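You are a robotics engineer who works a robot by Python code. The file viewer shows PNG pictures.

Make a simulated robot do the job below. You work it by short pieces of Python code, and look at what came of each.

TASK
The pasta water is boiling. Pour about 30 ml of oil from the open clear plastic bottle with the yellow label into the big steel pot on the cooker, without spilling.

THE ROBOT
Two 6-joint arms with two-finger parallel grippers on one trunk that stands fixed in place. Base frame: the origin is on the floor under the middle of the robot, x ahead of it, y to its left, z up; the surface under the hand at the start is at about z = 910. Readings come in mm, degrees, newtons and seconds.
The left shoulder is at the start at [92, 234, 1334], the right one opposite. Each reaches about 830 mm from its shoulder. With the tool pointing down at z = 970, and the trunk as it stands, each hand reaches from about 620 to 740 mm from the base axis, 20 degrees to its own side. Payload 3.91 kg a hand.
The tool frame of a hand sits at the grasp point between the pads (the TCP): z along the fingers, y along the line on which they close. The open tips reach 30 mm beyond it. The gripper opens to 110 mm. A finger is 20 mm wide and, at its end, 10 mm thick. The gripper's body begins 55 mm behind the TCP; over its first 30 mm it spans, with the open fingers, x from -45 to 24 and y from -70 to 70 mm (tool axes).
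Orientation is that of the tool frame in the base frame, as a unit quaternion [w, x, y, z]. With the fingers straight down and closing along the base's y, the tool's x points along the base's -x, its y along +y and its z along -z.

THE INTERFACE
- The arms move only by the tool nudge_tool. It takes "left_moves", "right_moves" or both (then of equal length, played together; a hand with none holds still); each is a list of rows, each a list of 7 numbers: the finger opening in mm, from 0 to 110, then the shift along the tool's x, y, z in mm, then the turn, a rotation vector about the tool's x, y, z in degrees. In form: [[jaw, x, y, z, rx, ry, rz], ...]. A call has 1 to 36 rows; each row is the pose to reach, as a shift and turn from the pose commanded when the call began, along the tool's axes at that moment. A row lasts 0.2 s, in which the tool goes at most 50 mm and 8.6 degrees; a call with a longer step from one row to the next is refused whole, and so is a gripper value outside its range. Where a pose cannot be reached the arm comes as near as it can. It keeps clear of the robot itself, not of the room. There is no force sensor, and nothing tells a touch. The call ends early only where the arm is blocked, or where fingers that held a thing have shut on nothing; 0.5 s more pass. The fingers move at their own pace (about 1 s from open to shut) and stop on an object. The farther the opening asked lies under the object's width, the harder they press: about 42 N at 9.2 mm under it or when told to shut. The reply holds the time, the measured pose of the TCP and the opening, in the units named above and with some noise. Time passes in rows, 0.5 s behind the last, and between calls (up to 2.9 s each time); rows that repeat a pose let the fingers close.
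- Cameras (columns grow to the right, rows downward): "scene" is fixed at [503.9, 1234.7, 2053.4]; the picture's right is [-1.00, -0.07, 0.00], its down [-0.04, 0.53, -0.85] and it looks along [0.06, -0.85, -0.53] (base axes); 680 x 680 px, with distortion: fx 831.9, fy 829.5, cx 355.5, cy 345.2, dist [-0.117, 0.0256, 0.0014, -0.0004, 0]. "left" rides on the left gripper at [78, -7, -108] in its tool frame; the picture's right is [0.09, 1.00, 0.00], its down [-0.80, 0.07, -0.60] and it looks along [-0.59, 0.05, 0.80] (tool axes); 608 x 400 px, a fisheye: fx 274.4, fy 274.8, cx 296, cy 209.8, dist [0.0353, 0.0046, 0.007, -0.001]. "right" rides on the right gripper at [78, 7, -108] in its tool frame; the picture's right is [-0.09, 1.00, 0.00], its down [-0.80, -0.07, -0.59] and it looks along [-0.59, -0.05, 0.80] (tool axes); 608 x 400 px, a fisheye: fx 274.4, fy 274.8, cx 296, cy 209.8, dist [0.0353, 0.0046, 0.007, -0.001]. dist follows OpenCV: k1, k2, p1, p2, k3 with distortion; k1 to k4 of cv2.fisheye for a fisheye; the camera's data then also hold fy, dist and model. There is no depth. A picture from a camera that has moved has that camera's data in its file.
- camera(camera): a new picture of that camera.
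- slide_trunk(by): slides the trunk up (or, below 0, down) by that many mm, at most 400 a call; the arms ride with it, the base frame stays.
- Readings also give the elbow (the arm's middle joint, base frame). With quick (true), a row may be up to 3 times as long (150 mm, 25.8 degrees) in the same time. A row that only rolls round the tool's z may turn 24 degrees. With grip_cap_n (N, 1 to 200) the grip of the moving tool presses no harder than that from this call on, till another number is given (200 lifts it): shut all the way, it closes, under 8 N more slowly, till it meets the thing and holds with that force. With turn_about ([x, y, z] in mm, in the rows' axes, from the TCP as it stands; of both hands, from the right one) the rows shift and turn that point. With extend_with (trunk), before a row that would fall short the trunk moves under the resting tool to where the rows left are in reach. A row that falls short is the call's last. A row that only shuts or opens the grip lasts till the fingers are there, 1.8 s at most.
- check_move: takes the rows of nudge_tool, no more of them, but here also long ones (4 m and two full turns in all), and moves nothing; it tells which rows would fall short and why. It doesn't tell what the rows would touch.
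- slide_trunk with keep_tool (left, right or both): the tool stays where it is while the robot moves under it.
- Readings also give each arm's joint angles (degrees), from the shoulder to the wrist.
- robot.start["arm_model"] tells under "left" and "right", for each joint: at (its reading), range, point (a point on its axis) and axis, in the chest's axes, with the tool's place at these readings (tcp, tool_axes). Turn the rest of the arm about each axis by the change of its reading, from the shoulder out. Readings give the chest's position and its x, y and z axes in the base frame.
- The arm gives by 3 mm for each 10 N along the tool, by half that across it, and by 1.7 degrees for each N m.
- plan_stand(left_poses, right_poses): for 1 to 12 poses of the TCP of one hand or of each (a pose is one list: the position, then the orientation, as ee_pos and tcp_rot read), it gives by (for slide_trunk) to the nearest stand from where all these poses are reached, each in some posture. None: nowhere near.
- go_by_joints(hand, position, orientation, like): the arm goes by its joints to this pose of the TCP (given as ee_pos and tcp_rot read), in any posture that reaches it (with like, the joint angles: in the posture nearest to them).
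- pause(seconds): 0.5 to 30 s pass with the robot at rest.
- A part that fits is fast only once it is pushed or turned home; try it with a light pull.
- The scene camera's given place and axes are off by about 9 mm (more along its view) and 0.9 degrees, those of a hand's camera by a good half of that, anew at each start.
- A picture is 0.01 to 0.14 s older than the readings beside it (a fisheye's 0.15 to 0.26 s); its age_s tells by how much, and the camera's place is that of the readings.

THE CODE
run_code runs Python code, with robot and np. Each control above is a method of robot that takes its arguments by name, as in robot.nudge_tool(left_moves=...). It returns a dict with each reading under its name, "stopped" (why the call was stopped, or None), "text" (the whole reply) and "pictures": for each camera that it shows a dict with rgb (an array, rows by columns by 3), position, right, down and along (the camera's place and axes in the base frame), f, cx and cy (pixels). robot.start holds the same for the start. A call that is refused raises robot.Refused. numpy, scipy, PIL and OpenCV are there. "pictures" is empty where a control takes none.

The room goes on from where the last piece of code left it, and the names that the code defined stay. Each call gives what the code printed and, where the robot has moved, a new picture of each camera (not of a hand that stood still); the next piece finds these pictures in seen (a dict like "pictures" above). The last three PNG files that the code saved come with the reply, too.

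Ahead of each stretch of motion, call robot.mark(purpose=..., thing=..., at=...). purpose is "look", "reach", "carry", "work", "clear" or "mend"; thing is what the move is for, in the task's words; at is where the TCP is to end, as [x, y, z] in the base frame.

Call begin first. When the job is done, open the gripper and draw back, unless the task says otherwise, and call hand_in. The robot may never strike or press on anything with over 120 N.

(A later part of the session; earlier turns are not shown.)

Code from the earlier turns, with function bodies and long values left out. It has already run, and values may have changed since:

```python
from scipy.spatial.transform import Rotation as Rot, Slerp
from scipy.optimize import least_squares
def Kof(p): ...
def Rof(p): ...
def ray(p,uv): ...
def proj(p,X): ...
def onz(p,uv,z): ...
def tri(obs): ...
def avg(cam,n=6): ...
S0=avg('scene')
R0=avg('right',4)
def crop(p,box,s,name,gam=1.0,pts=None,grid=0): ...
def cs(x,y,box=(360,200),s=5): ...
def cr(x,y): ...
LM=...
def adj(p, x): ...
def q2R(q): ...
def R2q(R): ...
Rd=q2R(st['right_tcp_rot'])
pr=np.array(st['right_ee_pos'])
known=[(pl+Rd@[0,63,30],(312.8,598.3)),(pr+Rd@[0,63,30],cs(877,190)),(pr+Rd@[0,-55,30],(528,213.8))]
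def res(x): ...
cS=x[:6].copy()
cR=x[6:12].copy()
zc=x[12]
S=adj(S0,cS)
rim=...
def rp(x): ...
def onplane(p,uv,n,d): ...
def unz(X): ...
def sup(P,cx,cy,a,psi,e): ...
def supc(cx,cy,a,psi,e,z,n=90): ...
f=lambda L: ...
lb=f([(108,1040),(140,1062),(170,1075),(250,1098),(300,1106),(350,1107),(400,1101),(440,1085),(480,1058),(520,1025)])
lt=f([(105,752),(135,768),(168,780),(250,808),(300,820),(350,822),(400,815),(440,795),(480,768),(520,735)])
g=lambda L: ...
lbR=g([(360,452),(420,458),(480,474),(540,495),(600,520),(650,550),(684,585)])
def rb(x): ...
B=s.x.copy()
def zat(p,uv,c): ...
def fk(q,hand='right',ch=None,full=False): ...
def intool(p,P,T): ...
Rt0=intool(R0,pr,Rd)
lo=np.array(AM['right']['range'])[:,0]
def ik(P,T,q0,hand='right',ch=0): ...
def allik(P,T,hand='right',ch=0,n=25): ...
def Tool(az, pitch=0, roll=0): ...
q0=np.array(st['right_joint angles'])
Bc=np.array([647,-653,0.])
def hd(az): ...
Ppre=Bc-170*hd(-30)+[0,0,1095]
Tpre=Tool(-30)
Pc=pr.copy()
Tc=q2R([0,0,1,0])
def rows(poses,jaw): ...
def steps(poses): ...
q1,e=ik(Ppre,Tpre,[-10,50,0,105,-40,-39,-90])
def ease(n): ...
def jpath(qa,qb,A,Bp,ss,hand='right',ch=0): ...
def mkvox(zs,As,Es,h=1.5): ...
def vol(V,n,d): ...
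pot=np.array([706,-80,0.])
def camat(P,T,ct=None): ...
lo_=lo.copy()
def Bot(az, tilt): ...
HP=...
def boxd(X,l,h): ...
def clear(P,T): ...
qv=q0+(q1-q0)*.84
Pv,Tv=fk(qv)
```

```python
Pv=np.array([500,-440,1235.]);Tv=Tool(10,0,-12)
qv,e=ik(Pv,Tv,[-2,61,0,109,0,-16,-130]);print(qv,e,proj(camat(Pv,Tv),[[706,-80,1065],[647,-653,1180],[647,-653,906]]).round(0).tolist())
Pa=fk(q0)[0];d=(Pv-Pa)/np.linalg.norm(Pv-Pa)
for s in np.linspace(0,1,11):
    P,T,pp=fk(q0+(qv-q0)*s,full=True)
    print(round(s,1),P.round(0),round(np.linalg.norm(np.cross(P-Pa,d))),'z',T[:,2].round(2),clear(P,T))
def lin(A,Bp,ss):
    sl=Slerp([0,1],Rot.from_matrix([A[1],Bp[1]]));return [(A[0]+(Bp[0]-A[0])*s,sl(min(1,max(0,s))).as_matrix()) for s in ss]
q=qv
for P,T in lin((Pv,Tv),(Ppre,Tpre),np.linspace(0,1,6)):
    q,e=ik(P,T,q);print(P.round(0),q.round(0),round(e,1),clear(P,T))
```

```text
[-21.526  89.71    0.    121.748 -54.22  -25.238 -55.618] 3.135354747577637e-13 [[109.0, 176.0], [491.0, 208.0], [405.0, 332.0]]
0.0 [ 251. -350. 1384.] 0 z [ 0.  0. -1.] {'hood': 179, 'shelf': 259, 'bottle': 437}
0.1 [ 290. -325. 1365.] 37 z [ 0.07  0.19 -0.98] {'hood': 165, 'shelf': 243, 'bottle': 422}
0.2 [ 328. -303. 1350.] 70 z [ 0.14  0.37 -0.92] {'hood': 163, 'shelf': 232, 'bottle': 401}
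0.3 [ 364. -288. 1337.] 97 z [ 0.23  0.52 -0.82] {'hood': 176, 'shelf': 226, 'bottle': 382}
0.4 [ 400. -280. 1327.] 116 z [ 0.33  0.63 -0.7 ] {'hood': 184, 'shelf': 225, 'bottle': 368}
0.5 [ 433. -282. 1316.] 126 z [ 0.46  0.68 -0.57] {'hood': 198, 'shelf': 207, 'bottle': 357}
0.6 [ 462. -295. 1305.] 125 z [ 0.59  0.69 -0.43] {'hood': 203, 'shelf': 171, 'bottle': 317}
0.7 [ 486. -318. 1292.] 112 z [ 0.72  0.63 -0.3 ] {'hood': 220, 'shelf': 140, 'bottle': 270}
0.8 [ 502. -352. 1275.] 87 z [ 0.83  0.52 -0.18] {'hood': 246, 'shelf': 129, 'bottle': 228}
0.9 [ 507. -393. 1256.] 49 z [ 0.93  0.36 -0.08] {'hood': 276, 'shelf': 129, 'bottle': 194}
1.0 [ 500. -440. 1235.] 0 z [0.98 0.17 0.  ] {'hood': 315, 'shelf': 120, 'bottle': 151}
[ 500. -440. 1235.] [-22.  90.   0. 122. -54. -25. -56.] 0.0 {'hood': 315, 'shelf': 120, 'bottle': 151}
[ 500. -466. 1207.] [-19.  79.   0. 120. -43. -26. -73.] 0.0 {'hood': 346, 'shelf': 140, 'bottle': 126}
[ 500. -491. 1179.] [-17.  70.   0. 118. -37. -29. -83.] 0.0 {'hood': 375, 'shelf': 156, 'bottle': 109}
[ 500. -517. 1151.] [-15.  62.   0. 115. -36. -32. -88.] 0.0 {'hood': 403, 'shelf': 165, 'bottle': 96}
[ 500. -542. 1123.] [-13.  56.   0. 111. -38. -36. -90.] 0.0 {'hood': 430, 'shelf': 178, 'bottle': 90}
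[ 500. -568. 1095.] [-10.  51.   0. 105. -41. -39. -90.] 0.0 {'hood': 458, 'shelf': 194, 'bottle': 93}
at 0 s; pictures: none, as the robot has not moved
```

```python
Pv=np.array([525,-445,1185.]);Tv=Tool(5,0,-12)
qv,e=ik(Pv,Tv,[-2,61,0,109,0,-16,-130]);print(qv,e,proj(camat(Pv,Tv),[[706,-80,1065],[647,-653,1180],[647,-653,906]]).round(0).tolist())
print([q.round(0) for q in allik(Pv,Tv,n=40)])
Pa=fk(q0)[0];d=(Pv-Pa)/np.linalg.norm(Pv-Pa)
for s in np.linspace(0,1,11):
    P,T,pp=fk(q0+(qv-q0)*s,full=True)
    print(round(s,1),P.round(0),round(np.linalg.norm(np.cross(P-Pa,d))),'z',T[:,2].round(2),clear(P,T))
q=qv
for P,T in lin((Pv,Tv),(Ppre,Tpre),np.linspace(0,1,6)):
    q,e=ik(P,T,q);print(P.round(0),q.round(0),round(e,1),clear(P,T))
```

```text
[ -10.016   65.333    0.     116.869  -19.675  -16.924 -108.738] 4.555312198337864e-12 [[73.0, 165.0], [502.0, 170.0], [408.0, 319.0]]
[array([-10.,  65.,   0., 117., 160.,  17.,  71.]), array([ -10.,   65.,    0.,  117.,  -20.,  -17., -109.])]
0.0 [ 251. -350. 1384.] 0 z [ 0.  0. -1.] {'hood': 179, 'shelf': 259, 'bottle': 437}
0.1 [ 284. -315. 1368.] 44 z [ 0.02  0.26 -0.96] {'hood': 166, 'shelf': 244, 'bottle': 426}
0.2 [ 315. -283. 1359.] 84 z [ 0.05  0.51 -0.86] {'hood': 158, 'shelf': 234, 'bottle': 408}
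0.3 [ 347. -260. 1358.] 117 z [ 0.1   0.71 -0.7 ] {'hood': 159, 'shelf': 229, 'bottle': 393}
0.4 [ 382. -247. 1359.] 143 z [ 0.18  0.85 -0.5 ] {'hood': 167, 'shelf': 229, 'bottle': 372}
0.5 [ 419. -249. 1358.] 158 z [ 0.31  0.91 -0.29] {'hood': 179, 'shelf': 228, 'bottle': 354}
0.6 [ 456. -266. 1350.] 161 z [ 0.47  0.88 -0.1 ] {'hood': 206, 'shelf': 188, 'bottle': 339}
0.7 [ 491. -297. 1331.] 148 z [0.64 0.77 0.03] {'hood': 225, 'shelf': 147, 'bottle': 285}
0.8 [ 517. -341. 1297.] 118 z [0.81 0.58 0.1 ] {'hood': 256, 'shelf': 130, 'bottle': 228}
0.9 [ 530. -392. 1248.] 69 z [0.93 0.35 0.09] {'hood': 301, 'shelf': 134, 'bottle': 178}
1.0 [ 525. -445. 1185.] 0 z [1.   0.09 0.  ] {'hood': 358, 'shelf': 156, 'bottle': 119}
[ 525. -445. 1185.] [ -10.   65.    0.  117.  -20.  -17. -109.] 0.0 {'hood': 358, 'shelf': 156, 'bottle': 119}
[ 520. -470. 1167.] [ -11.   62.    0.  116.  -28.  -22. -101.] 0.0 {'hood': 381, 'shelf': 160, 'bottle': 108}
[ 515. -494. 1149.] [-12.  59.   0. 114. -33. -26. -97.] 0.0 {'hood': 401, 'shelf': 166, 'bottle': 98}
[ 510. -519. 1131.] [-12.  56.   0. 112. -36. -31. -94.] 0.0 {'hood': 420, 'shelf': 175, 'bottle': 89}
[ 505. -543. 1113.] [-12.  53.   0. 109. -39. -35. -92.] 0.0 {'hood': 439, 'shelf': 184, 'bottle': 86}
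[ 500. -568. 1095.] [-10.  51.   0. 105. -41. -39. -90.] 0.0 {'hood': 458, 'shelf': 194, 'bottle': 93}
at 0 s; pictures: none, as the robot has not moved
```

```python
Pv=np.array([532,-445,1175.]);Tv=Tool(4,0,-12)
qv,e=ik(Pv,Tv,qv);print(qv,e)
robot.mark(purpose='reach',thing='the clear plastic oil bottle with the yellow label',at=Pv.tolist())
r=robot.go_by_joints(hand='right',position=Pv.tolist(),orientation=R2q(Tv),like=qv.tolist());print(r['text'])
Pc,Tc=Pv.copy(),Tv.copy()
```

```text
[  -8.253   61.451    0.     115.467  -14.291  -16.82  -117.446] 1.7420509525190101e-12
time: 3.9
left_ee_pos: [640.9, 234.1, 983.0]
left_tcp_rot: [-0.001, 0.0, 1.0, 0.0]
left_opening: 110.0
left_joint angles: [45.8, 10.0, 0.0, 62.9, 11.8, -107.5, 6.8]
left_elbow: [357.9, 263.9, 1102.9]
right_ee_pos: [530.3, -444.3, 1175.7]
right_tcp_rot: [0.05, 0.701, 0.1, 0.705]
right_opening: 110.0
right_joint angles: [-8.9, 62.4, 0.0, 116.5, -15.9, -17.5, -115.4]
right_elbow: [58.6, -549.1, 1168.1]
trunk travel left (down, up): [-824.0, 116.0]
chest position: [6.1, -1.6, 1329.9]
chest axes: [[1.0, 0.0, -0.0037], [0.0, 1.0, 0.0014], [0.0037, -0.0014, 1.0]]
at 4 s; pictures: scene, right
```

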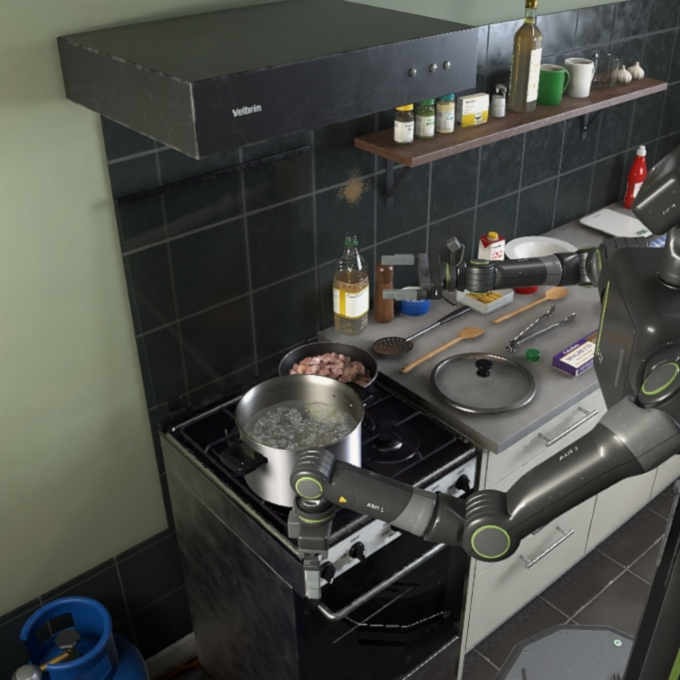

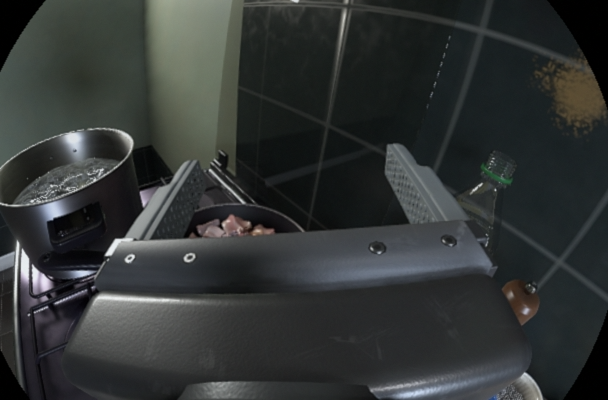

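```python
R1=avg('right',5);S1=avg('scene',4)
r=robot.camera(camera='right');print(r['text']);P1=np.array(r.get('right_ee_pos',[530.3,-444.3,1175.7]))
crop(R1,(0,110,160,310),6,'a.png',.6,grid=10)
crop(R1,(440,130,570,335),6,'b.png',.6,grid=10)
crop(S1,(370,225,480,320),9,'c.png',.7,grid=10)
```

```text
taken
at 4 s; pictures: a.png, b.png, c.png
```

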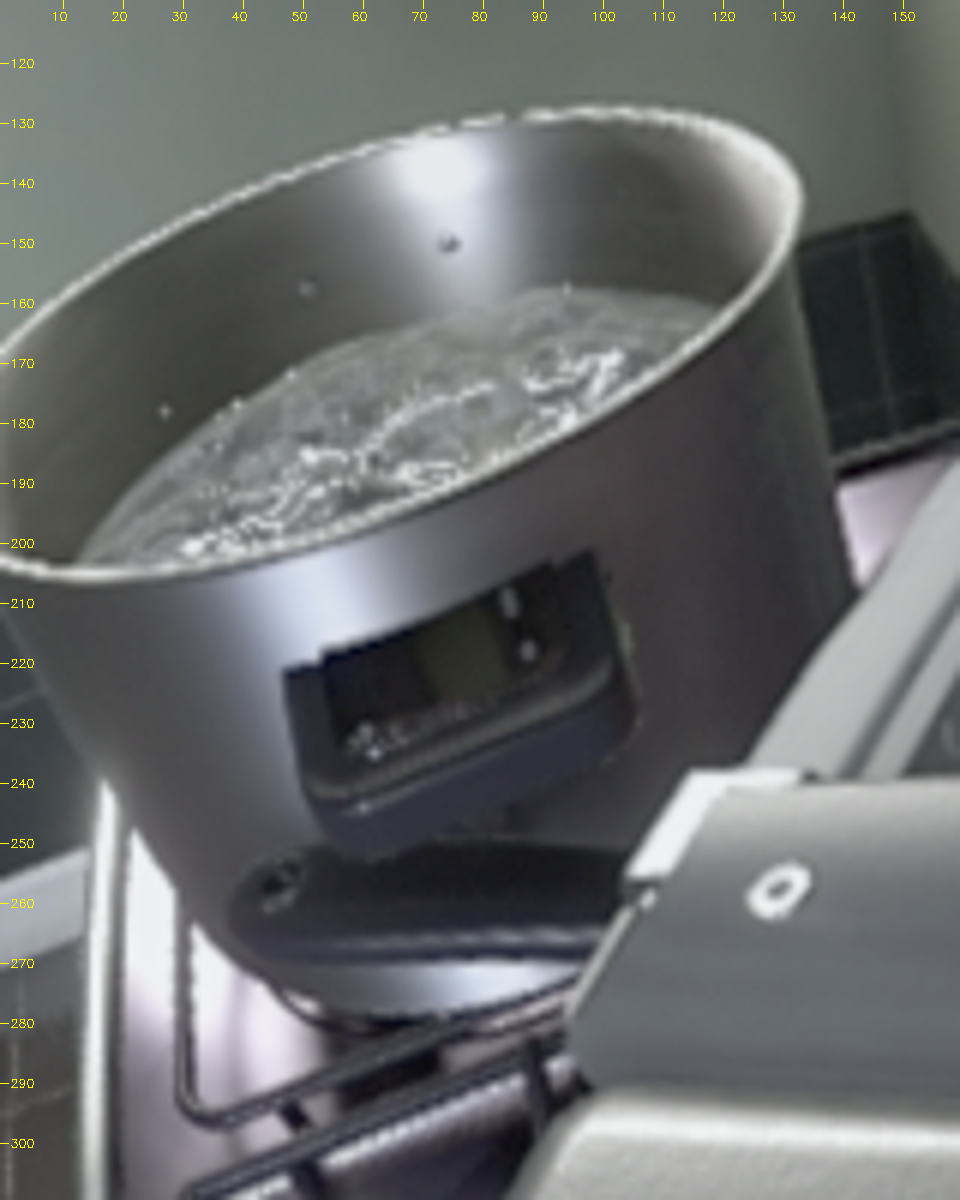

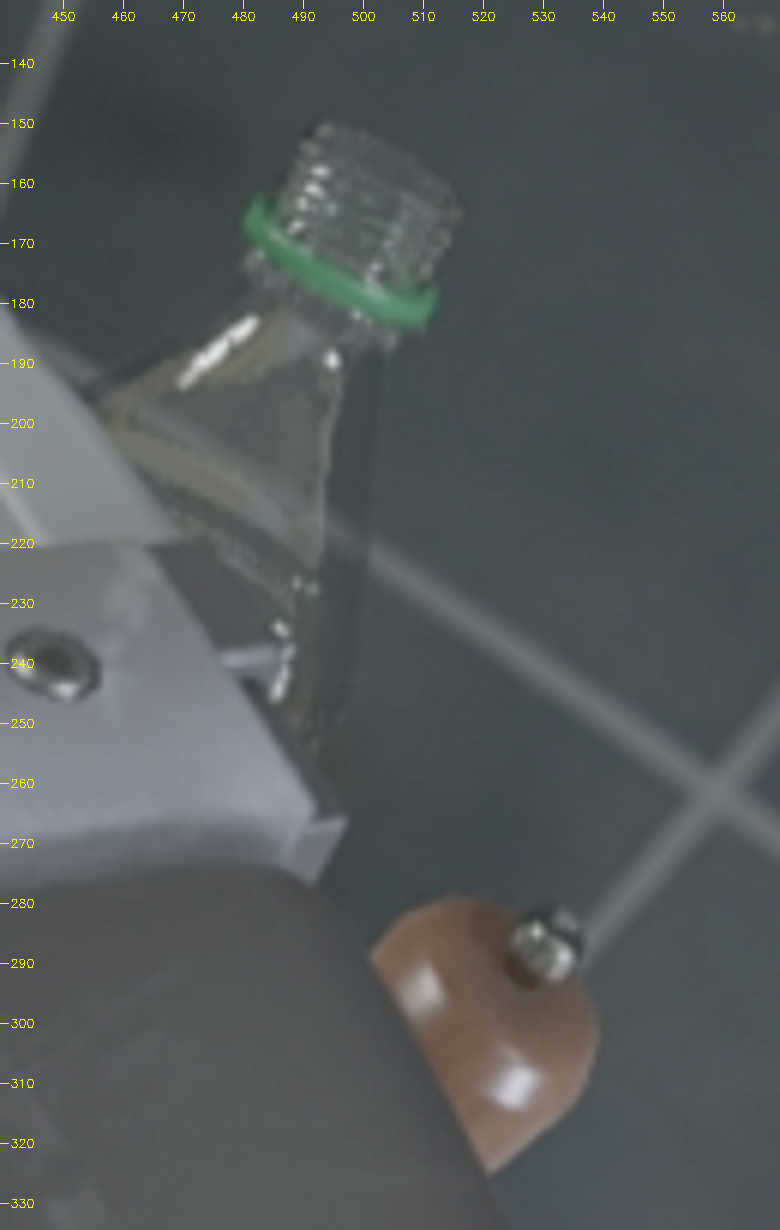

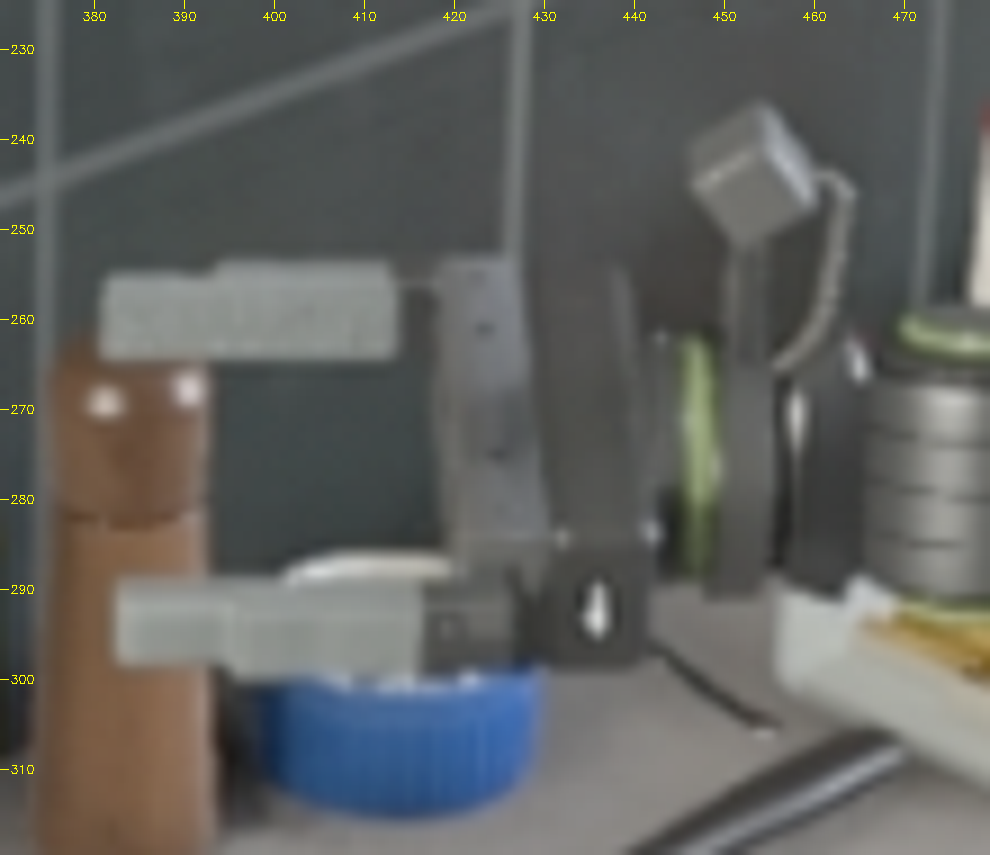

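```python
T1=q2R([0.05,0.701,0.1,0.705]);P1=np.array([530.3,-444.3,1175.7])
known+=[(P1+T1@[0,60,30],cs(102,317,(370,225),9)),(P1+T1@[0,-60,30],cs(116,622,(370,225),9))]
cb=lambda x,y:cs(x,y,(440,130),6)
OB={k:[('S',v[0]),(R0,v[1])] for k,v in LM.items()};ZO={k:v[2] for k,v in LM.items() if v[2] is not None}
OB['ring']=[('S',(350.2,241.0)),(R1,cb(341,262))]
OB['millknob']=[('S',(384.3,260.6)),(R1,cb(547,943))]
OB['tile2']=[('S',(374.6,243.7)),(R1,cb(715,795))]
rimR=[cs(x,y,(0,110),6) for x,y in [(5,350),(100,272),(200,214),(330,160),(460,125),(600,110),(720,128),(785,170),(798,220),(760,285),(680,358),(560,435),(440,493),(320,537),(200,566),(100,576),(10,564)]]
def BA():
    global cS,cR,zc,S,POT,XX
    names=list(OB);cam=lambda c,x:adj(S0,x[:6]) if isinstance(c,str) else adj(c,x[6:12])
    x0=np.r_[cS,cR,zc,706,-80,126,1065]
    X0=np.array([tri([(cam(c,x0),uv) for c,uv in OB[k]])[0] for k in names])
    def res(x):
        X=x[17:].reshape(-1,3);s=cam('S',x);cc={}
        o=[x[:3]/[6,6,9],x[3:6]/.6,x[6:9]/3.5,x[9:12]/.35,[(x[12]-910)/8]]
        for k,Xi in zip(names,X):
            for c,uv in OB[k]:
                if id(c) not in cc:cc[id(c)]=cam(c,x)
                o.append((proj(cc[id(c)],Xi)-uv)/(.5 if isinstance(c,str) else .8))
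            if k in ZO:o.append([(Xi[2]-x[12]-ZO[k])/3])
        for Xk,uv in known:o.append((proj(s,Xk)-uv)/.7)
        for c,uv in ((s,rim),(cam(R1,x),rimR)):
            Pp=onz(c,uv,x[16]);o.append((np.hypot(*(Pp[:,:2]-x[13:15]).T)-x[15])/3)
        return np.concatenate(o)
    sol=least_squares(res,np.r_[x0,X0.ravel()]);x=sol.x
    cS,cR,zc,POT=x[:6],x[6:12],x[12],x[13:17];S=adj(S0,cS);XX=dict(zip(names,x[17:].reshape(-1,3)))
    print(x[:17],sol.cost,len(sol.fun)-len(x))
BA()
for k in ('ring','millknob','tile2','tile'):print(k,XX[k],unz(XX[k]))
Rr=adj(R0,cR);R1c=adj(R1,cR);Rt=intool(Rr,pr,Rd)
print('mouth',zat(R1c,cb(390,163),XX['ring']))
print('pan handle end',tri([(R1c,cs(280,885,(0,110),6)),(Rr,(402,206))]))
pot=np.r_[POT[:2],0]
print('pot handle',[ (onz(R1c,cs(x,y,(0,110),6),POT[3]-25)-pot).round(0) for x,y in ((285,668),(595,552),(330,810),(610,680))])
```

```text
[  -0.778    1.833   11.597   -0.448    0.271    0.241   -1.216    4.74    -3.37    -0.276   -0.063   -0.129  906.912  705.199  -67.869  124.691 1071.778] 10.203745606649646 63
ring [ 646.694 -645.838 1165.602] [   0.605  913.959 1165.602]
millknob [ 563.179 -700.089 1087.968] [ -96.809  893.265 1087.968]
tile2 [ 591.27  -763.866 1102.747] [-122.044  958.226 1102.747]
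tile [ 451.206 -918.492 1097.1  ] [-330.422  968.523 1097.1  ]
mouth [ 646.563 -645.985 1185.496]
pan handle end (array([ 569.865, -125.935,  993.661]), [np.float64(6.597902619112536), np.float64(6.597902619112713)])
pot handle [array([-110.,  -70., 1047.]), array([ -56., -121., 1047.]), array([-141., -115., 1047.]), array([ -92., -153., 1047.])]
at 4 s; pictures: none, as the robot has not moved
```

```python
Bc=np.array([646.7,-645.8,0])
Ppre=Bc-155*hd(-31)+6*hd(59)+[0,0,1090];Tpre=Tool(-31)
path=lin((Pc,Tc),(Ppre,Tpre),ease(10));print(steps(path).max(0),[clear(*p) for p in path[::3]])
rw=rows(path,np.linspace(110,100,11)[1:].clip(100,100))
c=robot.check_move(right_moves=rw);print(c['text'])
def go(path,jaw,**kw):
    global Pc,Tc,last
    r=robot.nudge_tool(right_moves=rows(path,jaw),**kw);last=r
    Pc,Tc=path[-1][0].copy(),path[-1][1].copy()
    print('t',r['time'],'stop',r['stopped'],'pos',r['right_ee_pos'],'err',(np.array(r['right_ee_pos'])-Pc).round(1),Rot.from_matrix(Tc.T@q2R(r['right_tcp_rot'])).as_rotvec(degrees=True).round(2),'open',r['right_opening'],'q',r['right_joint angles'])
    return r
if 'short' not in c['text']:
    robot.mark(purpose='reach',thing='the clear plastic oil bottle with the yellow label',at=Ppre.tolist())
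    r=go(path,100);print(r['text'],r['pictures'].keys())
```

```text
[25.932  6.631] [{'hood': 369, 'shelf': 161, 'bottle': 113}, {'hood': 401, 'shelf': 166, 'bottle': 97}, {'hood': 444, 'shelf': 187, 'bottle': 77}, {'hood': 458, 'shelf': 195, 'bottle': 79}]
every row is in reach
t 7.0 stop None pos [517.2, -560.5, 1090.1] err [0.3 0.3 0.1] [-0.   -0.03 -0.18] open 99.6 q [-7.2, 46.9, 0.0, 104.6, -39.9, -40.1, -94.7]
time: 7.0
left_ee_pos: [641.0, 234.1, 982.8]
left_tcp_rot: [-0.001, 0.0, 1.0, 0.0]
left_opening: 110.0
left_joint angles: [45.8, 9.9, 0.0, 62.9, 11.8, -107.5, 6.8]
left_elbow: [357.9, 263.9, 1102.9]
right_ee_pos: [517.2, -560.5, 1090.1]
right_tcp_rot: [0.19, 0.682, -0.188, 0.681]
right_opening: 99.6
right_joint angles: [-7.2, 46.9, 0.0, 104.6, -39.9, -40.1, -94.7]
right_elbow: [58.9, -490.4, 1089.7]
right joints allow a turn about the tool's z of: [260.0, -70.0]
trunk travel left (down, up): [-824.0, 116.0]
chest position: [6.3, -1.5, 1329.9]
chest axes: [[1.0, 0.0, -0.0038], [0.0, 1.0, 0.0013], [0.0038, -0.0013, 1.0]] dict_keys([])
at 7 s; pictures: scene, right
```

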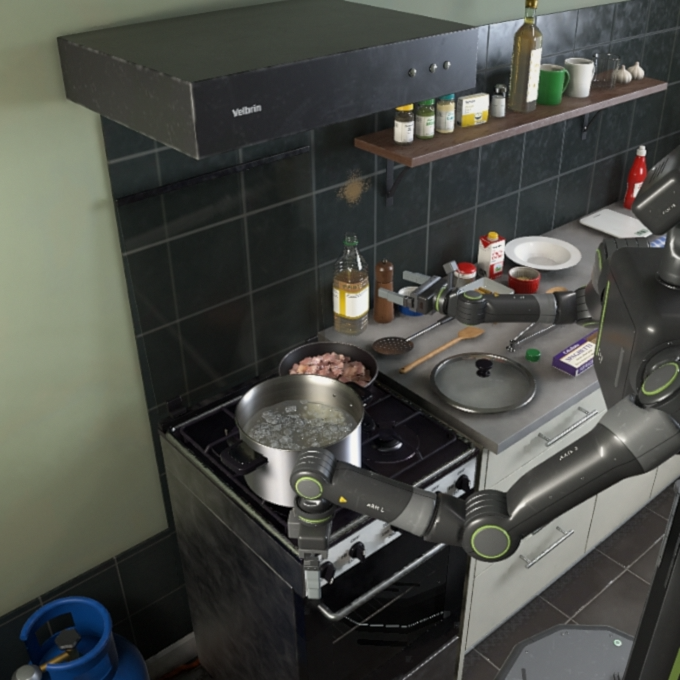

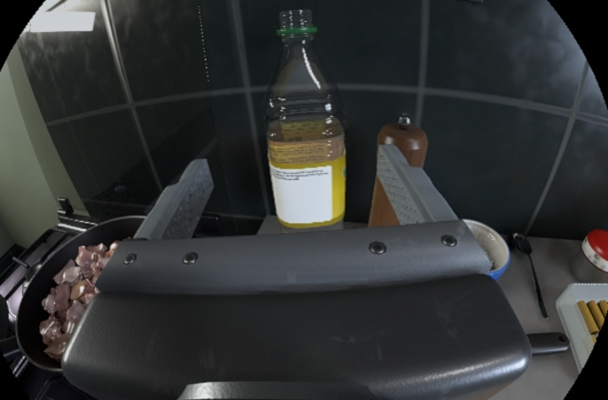

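```python
R2=avg('right',8);S2=avg('scene',3);P2=np.array(r['right_ee_pos']);T2=q2R(r['right_tcp_rot'])
crop(R2,(245,0,365,130),9,'a.png',.55,grid=10)
crop(R2,(250,100,440,240),7,'b.png',.7,grid=10)
crop(R2,(0,0,608,400),2,'c.png',.6,grid=20,pts=proj(adj(R2,cR),[XX[k] for k in ('ring','millknob','tile2','tile','redlid','tsp','salt')]))
print({k:proj(adj(R2,cR),XX[k]) for k in ('ring','millknob','tile2','tile','redlid','tsp','salt')})
```

```text
{'ring': array([298.414,  32.086]), 'millknob': array([406.851, 121.76 ]), 'tile2': array([423.991,  91.595]), 'tile': array([576.335, 118.552]), 'redlid': array([609.161, 245.279]), 'tsp': array([548.551, 318.124]), 'salt': array([479.934, 246.448])}
at 7 s; pictures: a.png, b.png, c.png
```

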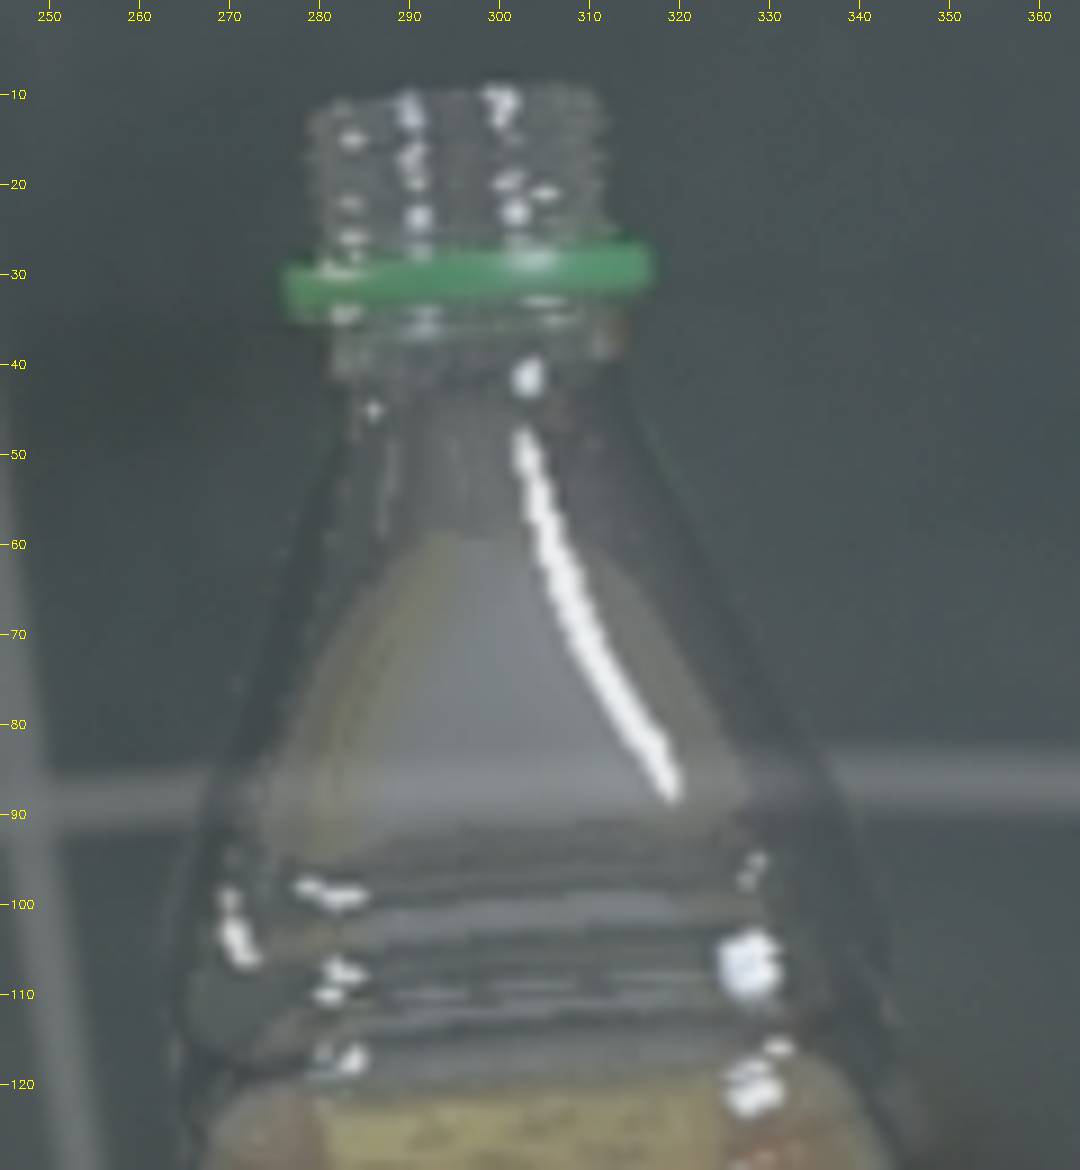

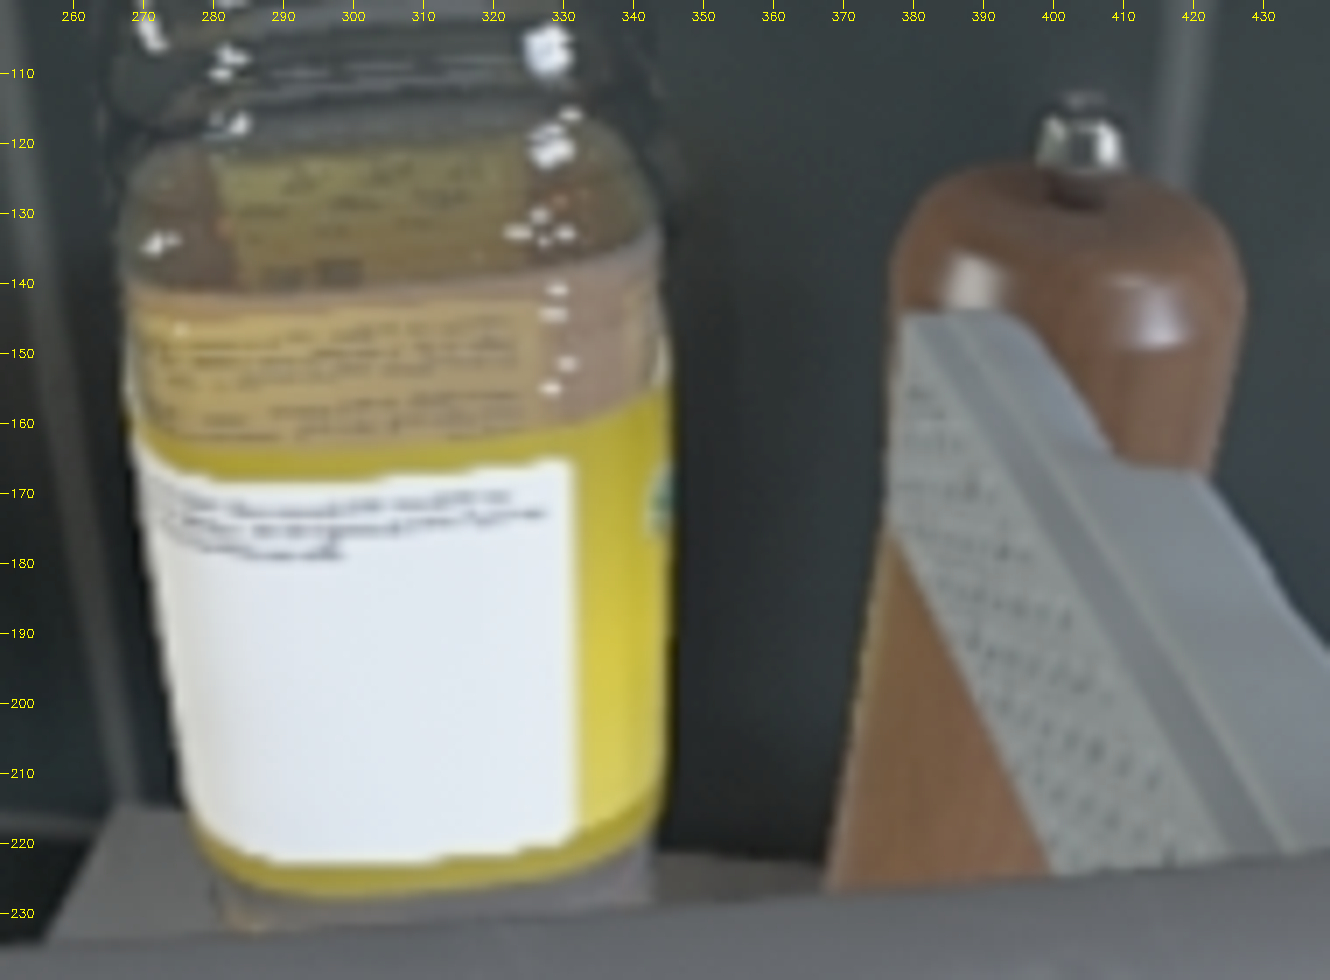

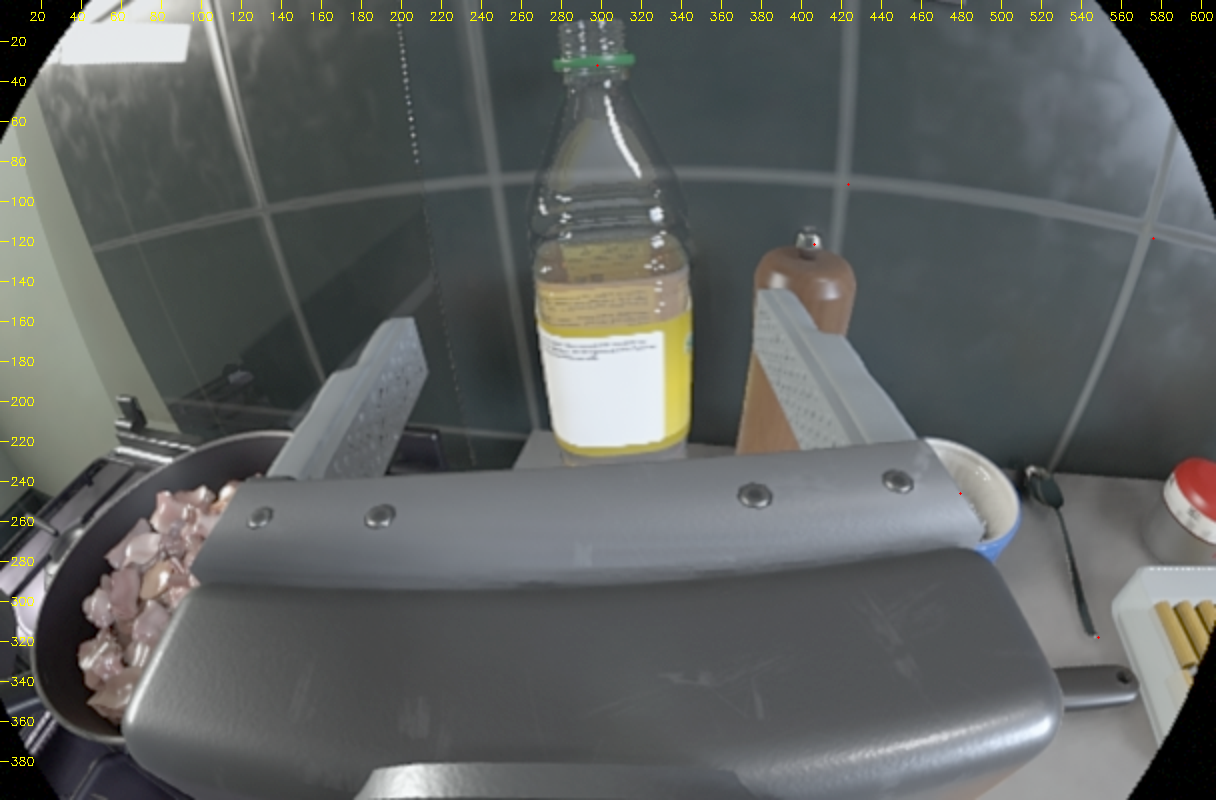

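```python
ca=lambda x,y:cs(x,y,(245,0),9);cb=lambda x,y:cs(x,y,(250,100),7);cc_=lambda x,y:cs(x,y,(0,0),2)
OB['ring'].append((R2,ca(467,281)));OB['millknob'].append((R2,cb(1082,138)));OB['tile2'].append((R2,cc_(843,182)));OB['tile'].append((R2,cc_(1149,226)));OB['tsp'].append((R2,cc_(1093,637)))
tips=[([10,-55],cs(188,199,(160,120),5)),([-10,-55],cs(228,335,(160,120),5)),([10,55],cs(1138,122,(160,120),5)),([-10,55],cs(1128,270,(160,120),5)),([10,49.8],cb(900,314)),([-10,49.8],cb(888,522)),([10,-49.8],cc_(412,317)),([-10,-49.8],cc_(428,372))]
def BA():
    global cS,cR,zc,S,POT,XX
    names=list(OB);cam=lambda c,x:adj(S0,x[:6]) if isinstance(c,str) else adj(c,x[6:12])
    x0=np.r_[cS,cR,zc,POT,30]
    X0=np.array([tri([(cam(c,x0),uv) for c,uv in OB[k]])[0] for k in names])
    def res(x):
        X=x[18:].reshape(-1,3);s=cam('S',x);cc={}
        o=[x[:3]/[6,6,9],x[3:6]/.6,x[6:9]/3.5,x[9:12]/.35,[(x[12]-910)/8,(x[17]-30)/1]]
        for k,Xi in zip(names,X):
            for c,uv in OB[k]:
                if id(c) not in cc:cc[id(c)]=cam(c,x)
                o.append((proj(cc[id(c)],Xi)-uv)/(.5 if isinstance(c,str) else .8))
            if k in ZO:o.append([(Xi[2]-x[12]-ZO[k])/3])
        for Xk,uv in known:o.append((proj(s,Xk)-uv)/.7)
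        for c,uv in ((s,rim),(cam(R1,x),rimR)):
            Pp=onz(c,uv,x[16]);o.append((np.hypot(*(Pp[:,:2]-x[13:15]).T)-x[15])/3)
        o.append((proj(cam(Rt0,x),[a+[x[17]] for a,b in tips])-[b for a,b in tips]).ravel()/1.2)
        return np.concatenate(o)
    sol=least_squares(res,np.r_[x0,X0.ravel()]);x=sol.x
    cS,cR,zc,POT=x[:6],x[6:12],x[12],x[13:17];S=adj(S0,cS);XX=dict(zip(names,x[18:].reshape(-1,3)))
    print(x[:18],sol.cost,len(sol.fun)-len(x),sol.fun[-16:])
BA()
for k in ('ring','millknob','tile2','tile'):print(k,XX[k],unz(XX[k]))
Rr=adj(R0,cR);R1c=adj(R1,cR);R2c=adj(R2,cR);Rt=adj(Rt0,cR);pot=np.r_[POT[:2],0]
lt2=[cb(*a) for a in [(140,447),(165,466),(200,478),(260,484),(340,483),(420,478),(500,469),(570,459)]]
lb2=[cb(*a) for a in [(192,815),(220,845),(260,860),(320,865),(400,863),(470,858),(530,848),(576,835)]]
sil2=[cb(*a) for a in [(135,470),(155,600),(178,750),(673,450),(670,600),(666,750)]]
def lateral(p,uv,C):
    d=ray(p,uv);n=np.array([d[1],-d[0]]);n/=np.linalg.norm(n);return (C[...,:2]-p['position'][:2])@n
def rb(x):
    cx,cy,a,psi,e,z1,z2=x;C=supc(cx,cy,a,psi,e,(z1+z2)/2,360)
    sil=proj(S,C)[:,0]
    return np.r_[sup(onz(S,lb,z1),*x[:5])/4,sup(onz(S,lt,z2),*x[:5])/4,sup(onz(Rr,lbR,z1),*x[:5])/3,sup(onz(R2c,lb2,z1),*x[:5]),sup(onz(R2c,lt2,z2),*x[:5]),(sil.min()-332.4),(sil.max()-368.7),
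      [lateral(R2c,u,C).min()*2 for u in sil2[:3]],[lateral(R2c,u,C).max()*2 for u in sil2[3:]],(x[:2]-XX['ring'][:2])/1.]
s=least_squares(rb,B);B=s.x;print(B,s.fun)
print('mill',[(round(float(lateral(R2c,cb(*a),XX['millknob'])),1),round(zat(R2c,cb(*a),XX['millknob'])[2])) for a in [(890,290),(1246,290),(1212,465),(882,550),(855,710),(826,885)]])
for nm,L in (('left',[(308,120),(314,230),(333,370),(342,400),(325,490),(290,590),(245,690),(200,790),(172,880),(166,960),(170,1050)]),('right',[(598,95),(608,215),(625,345),(622,385),(665,470),(722,560),(778,670),(838,770),(878,860),(893,940),(895,1030)])):
    print(nm,[(round(float(zat(R2c,ca(*a),B)[2]-zc)),round(float(lateral(R2c,ca(*a),B)),1)) for a in L])
oilF=[cb(*a) for a in [(135,280),(200,292),(300,293),(400,286),(500,275),(590,258),(640,238)]]
oilB=[cb(*a) for a in [(230,162),(300,157),(400,150),(500,141)]]
for z in (1060,1064,1068,1072):print(z,sup(onz(R2c,oilF,z),*B[:5]),sup(onz(R2c,oilB,z),*B[:5]))
```

```text
[   3.599    0.566   11.925   -0.493    0.109    0.278    1.383    6.77    -0.273   -0.177   -0.018   -0.216  908.134  706.251  -71.691  124.728 1068.922
   29.507] 18.972403656781157 89 [ 0.128 -0.68   0.473  0.441 -0.317 -0.274 -0.89   0.485 -0.092 -0.399 -0.484  0.367 -0.127 -0.425 -0.1    0.675]
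ring [ 647.843 -647.583 1163.777] [   0.184  916.004 1163.777]
millknob [ 564.264 -700.408 1087.199] [ -96.268  894.258 1087.199]
tile2 [ 592.936 -764.527 1101.114] [-121.333  959.871 1101.114]
tile [ 454.01  -907.031 1102.055] [-320.334  962.401 1102.055]
[ 648.862 -647.789   40.782  -27.798    3.119  974.535 1041.434] [ 0.729  1.195  1.419  1.319  1.115  0.998  1.24   1.336  1.387  1.415 -0.102 -0.374 -0.483 -0.143  0.067  0.115  0.38   0.312  0.435  0.538  0.332  0.467
  0.537  0.45   0.263  0.028 -0.223  0.214  0.227 -0.182 -0.909 -0.698 -0.248 -0.737 -1.259 -0.132 -0.245 -0.269 -0.48  -0.168  0.38   0.123  0.431  0.19
 -0.738 -0.034 -0.148 -0.107 -0.153 -0.027  0.038  1.018 -0.206]
mill [(23.6, 1064), (-22.8, 1071), (-22.0, 1045), (22.1, 1025), (23.9, 997), (25.6, 963)]
left [(274, 14.3), (262, 14.8), (248, 14.3), (244, 13.7), (235, 16.3), (225, 21.0), (215, 26.8), (205, 32.7), (196, 36.9), (187, 38.7), (177, 39.6)]
right [(274, -14.4), (261, -14.6), (248, -15.4), (244, -14.8), (235, -18.7), (225, -24.0), (213, -29.3), (202, -35.3), (192, -39.3), (183, -40.8), (173, -40.9)]
1060 [ -3.698 -12.436 -21.235 -22.51  -20.5   -11.478  -3.708] [5.337 2.787 1.484 3.813]
1064 [ -3.695  -9.27  -12.669 -12.753 -12.606  -9.246  -4.58 ] [ -5.544  -9.167 -10.61   -7.235]
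1068 [-1.449 -3.075 -3.306 -2.996 -3.406 -3.431 -2.667] [-14.443 -20.626 -22.684 -16.677]
1072 [3.583 4.97  6.294 6.761 6.165 4.582 2.564] [-18.77  -28.763 -34.49  -21.975]
at 7 s; pictures: none, as the robot has not moved
```

```python
for uv in [(112,240),(470,219),(488,243),(93,290),(497,268),(62,355),(531,350)]:
    print(uv,[onplane(Rt,uv,np.array([1,0,0]),xx).round(0) for xx in (12,18,24)])
Bc=np.array([648.5,-647.7,0]);AZ=-34;Tg=Tool(AZ);DB=8
Pg=Bc-DB*hd(AZ)+[0,0,1020];LEFT=hd(AZ+90)
def bez(C,s):
    C=[np.array(c,float) for c in C]
    while len(C)>1:C=[a+(b-a)*s for a,b in zip(C,C[1:])]
    return C[0]
sm=lambda s:np.clip(s,0,1)**2*(3-2*np.clip(s,0,1))
Pa_=Pg+2*LEFT
app=[(bez([Pc,Pa_-110*hd(AZ)+2*LEFT+[0,0,30],Pa_-60*hd(AZ)+LEFT,Pa_],s),Tool(-31+(AZ+31)*sm(s/.45))) for s in ease(14)]
q=np.array(last['right_joint angles'])
for P,T in app:
    q,e=ik(P,T,q);m=T.T@(XX['millknob']-P);b=T.T@(Bc-P);print(P.round(0),q.round(0),'mill',m[1:].round(1),'bottle',b[1:].round(1))
qg=q
print(steps(app).max(0),robot.check_move(right_moves=rows(app,96))['text'])
Pl=Pg-35*hd(AZ)+25*LEFT+[0,0,125];ql,e=ik(Pl,Tg,[17,38,0,75,-25,-20,-110]);print('lift',Pl,ql)
HM=274+zc-1020
for az in (10,15,20,25):
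    o=[]
    for tilt in (30,50,81):
        Tb=Bot(az,tilt);P=pot-50*hd(az+90)+[0,0,1150+(81-tilt)*2.7]-HM*Tb[:,0]-DB*Tb[:,2]
        q,e=ik(P,Tb,[32,19,0,72,-117,20,-100]);o+=[P.round(0),q.round(0),round(e,1)]
    print(az,*o)
```

```text
(112, 240) [array([ 12., -71., -42.]), array([ 18., -63., -49.]), array([ 24., -55., -56.])]
(470, 219) [array([ 12.,  67., -43.]), array([ 18.,  62., -50.]), array([ 24.,  56., -56.])]
(488, 243) [array([ 12.,  68., -56.]), array([ 18.,  62., -61.]), array([ 24.,  56., -67.])]
(93, 290) [array([ 12., -65., -68.]), array([ 18., -58., -72.]), array([ 24., -50., -76.])]
(497, 268) [array([ 12.,  65., -67.]), array([ 18.,  60., -71.]), array([ 24.,  54., -76.])]
(62, 355) [array([ 12., -64., -92.]), array([ 18., -57., -94.]), array([ 24., -49., -96.])]
(531, 350) [array([ 12.,  62., -94.]), array([ 18.,  57., -96.]), array([ 24.,  51., -98.])]
[ 518. -562. 1088.] [ -6.  47.   0. 103. -40. -39. -94.] mill [ 95.4 110.9] bottle [  6.8 156. ]
[ 521. -563. 1086.] [ -6.  46.   0. 102. -41. -38. -94.] mill [ 95.5 108.1] bottle [  6.9 153. ]
[ 526. -565. 1080.] [ -5.  45.   0. 100. -42. -37. -94.] mill [ 95.5 102.8] bottle [  6.7 147.5]
[ 534. -570. 1072.] [ -3.  44.   0.  97. -43. -36. -93.] mill [95.1 94.7] bottle [  5.9 138.5]
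[ 545. -576. 1062.] [ -1.  42.   0.  93. -46. -35. -92.] mill [94.1 83.4] bottle [  4.2 125.7]
[ 559. -585. 1051.] [  2.  41.   0.  88. -49. -33. -90.] mill [93.4 68.7] bottle [  2.7 109.4]
[ 575. -595. 1040.] [  5.  40.   0.  82. -53. -30. -87.] mill [93.5 50.1] bottle [ 2.7 90.5]
[ 592. -606. 1031.] [  8.  39.   0.  76. -58. -27. -83.] mill [93.6 30.1] bottle [ 2.8 70.5]
[ 607. -617. 1025.] [ 12.  38.   0.  69. -63. -25. -78.] mill [93.5 11. ] bottle [ 2.7 51.3]
[ 621. -626. 1022.] [ 15.  38.   0.  64. -68. -23. -73.] mill [93.2 -5.4] bottle [ 2.4 35. ]
[ 631. -633. 1021.] [ 17.  38.   0.  60. -73. -21. -69.] mill [ 93.  -17.7] bottle [ 2.2 22.6]
[ 638. -638. 1020.] [ 19.  38.   0.  57. -76. -20. -65.] mill [ 92.9 -25.7] bottle [ 2.1 14.6]
[ 641. -640. 1020.] [ 20.  38.   0.  55. -78. -20. -64.] mill [ 92.8 -30.1] bottle [ 2.  10.3]
[ 643. -642. 1020.] [ 20.  38.   0.  54. -79. -20. -63.] mill [ 92.8 -32.4] bottle [2. 8.]
[21.811  0.986] every row is in reach
lift [ 626.831 -602.929 1145.   ] [  14.983   46.144    0.      85.093  -28.311  -35.714 -109.285]
10 [ 721. -202. 1147.] [  28.    8.    0.   90. -164.   27.  -36.] 2.4 [ 729. -245. 1129.] [  27.   13.    0.   86. -155.   23.  -59.] 0.0 [ 735. -280. 1125.] [  28.   18.    0.   82. -146.   20.  -96.] 0.0
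15 [ 732. -200. 1147.] [  30.   10.    0.   87. -151.   26.  -46.] 0.0 [ 744. -242. 1129.] [  30.   15.    0.   81. -137.   22.  -75.] 0.0 [ 753. -277. 1125.] [  31.   19.    0.   76. -124.   20. -116.] 0.0
20 [ 744. -198. 1147.] [  32.   12.    0.   82. -136.   27.  -58.] 0.0 [ 758. -238. 1129.] [  33.   16.    0.   75. -119.   23.  -92.] 0.0 [ 771. -272. 1125.] [  35.   20.    0.   69. -105.   23. -134.] 0.0
25 [ 754. -194. 1147.] [  34.   13.    0.   77. -121.   28.  -71.] 0.0 [ 773. -233. 1129.] [  36.   18.    0.   68. -103.   26. -107.] 0.0 [ 788. -266. 1125.] [  39.   21.    0.   60.  -90.   27. -149.] 0.0
at 7 s; pictures: scene
```

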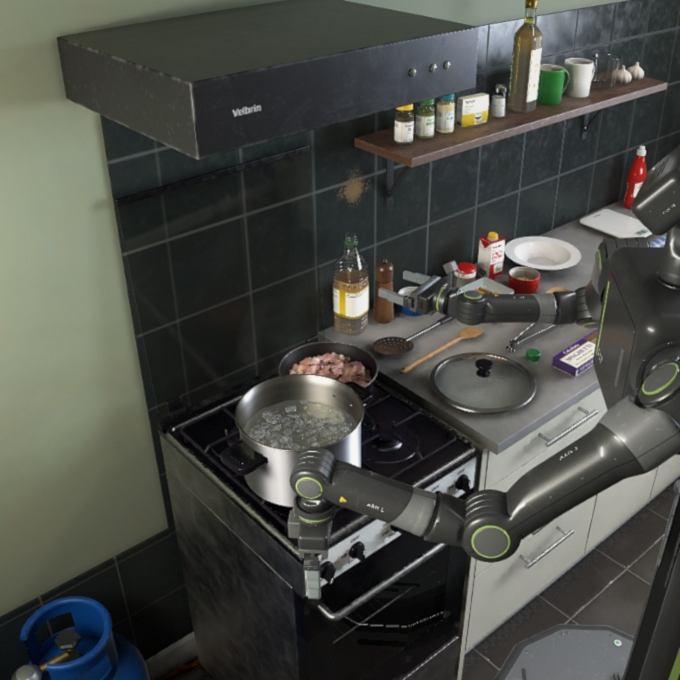

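```python
Pa_=Pg+1*LEFT
app=[(bez([Pc,Pa_-110*hd(AZ)+3*LEFT+[0,0,30],Pa_-60*hd(AZ)+1.5*LEFT,Pa_],s),Tool(-31+(AZ+31)*sm(s/.45))) for s in ease(14)]
robot.mark(purpose='reach',thing='the clear plastic oil bottle with the yellow label',at=Pa_.tolist())
r=go(app,96)
R3=avg('right',5);S3=avg('scene',3);P3=np.array(r['right_ee_pos']);T3=q2R(r['right_tcp_rot'])
crop(R3,(0,0,608,400),2,'a.png',.7,grid=20,pts=proj(adj(R3,cR),np.r_[supc(*B[:5],B[6]),supc(*B[:5],1069),[XX['millknob']]]))
crop(S3,(315,225,450,345),7,'b.png',.7,grid=10)
```

```text
t 10.7 stop None pos [641.3, -641.9, 1020.5] err [-1.1  0.5  0.5] [0.21 0.05 0.1 ] open 96.1 q [18.9, 38.5, 0.0, 56.8, -76.6, -20.0, -64.6]
at 11 s; pictures: scene, right, a.png, b.png
```

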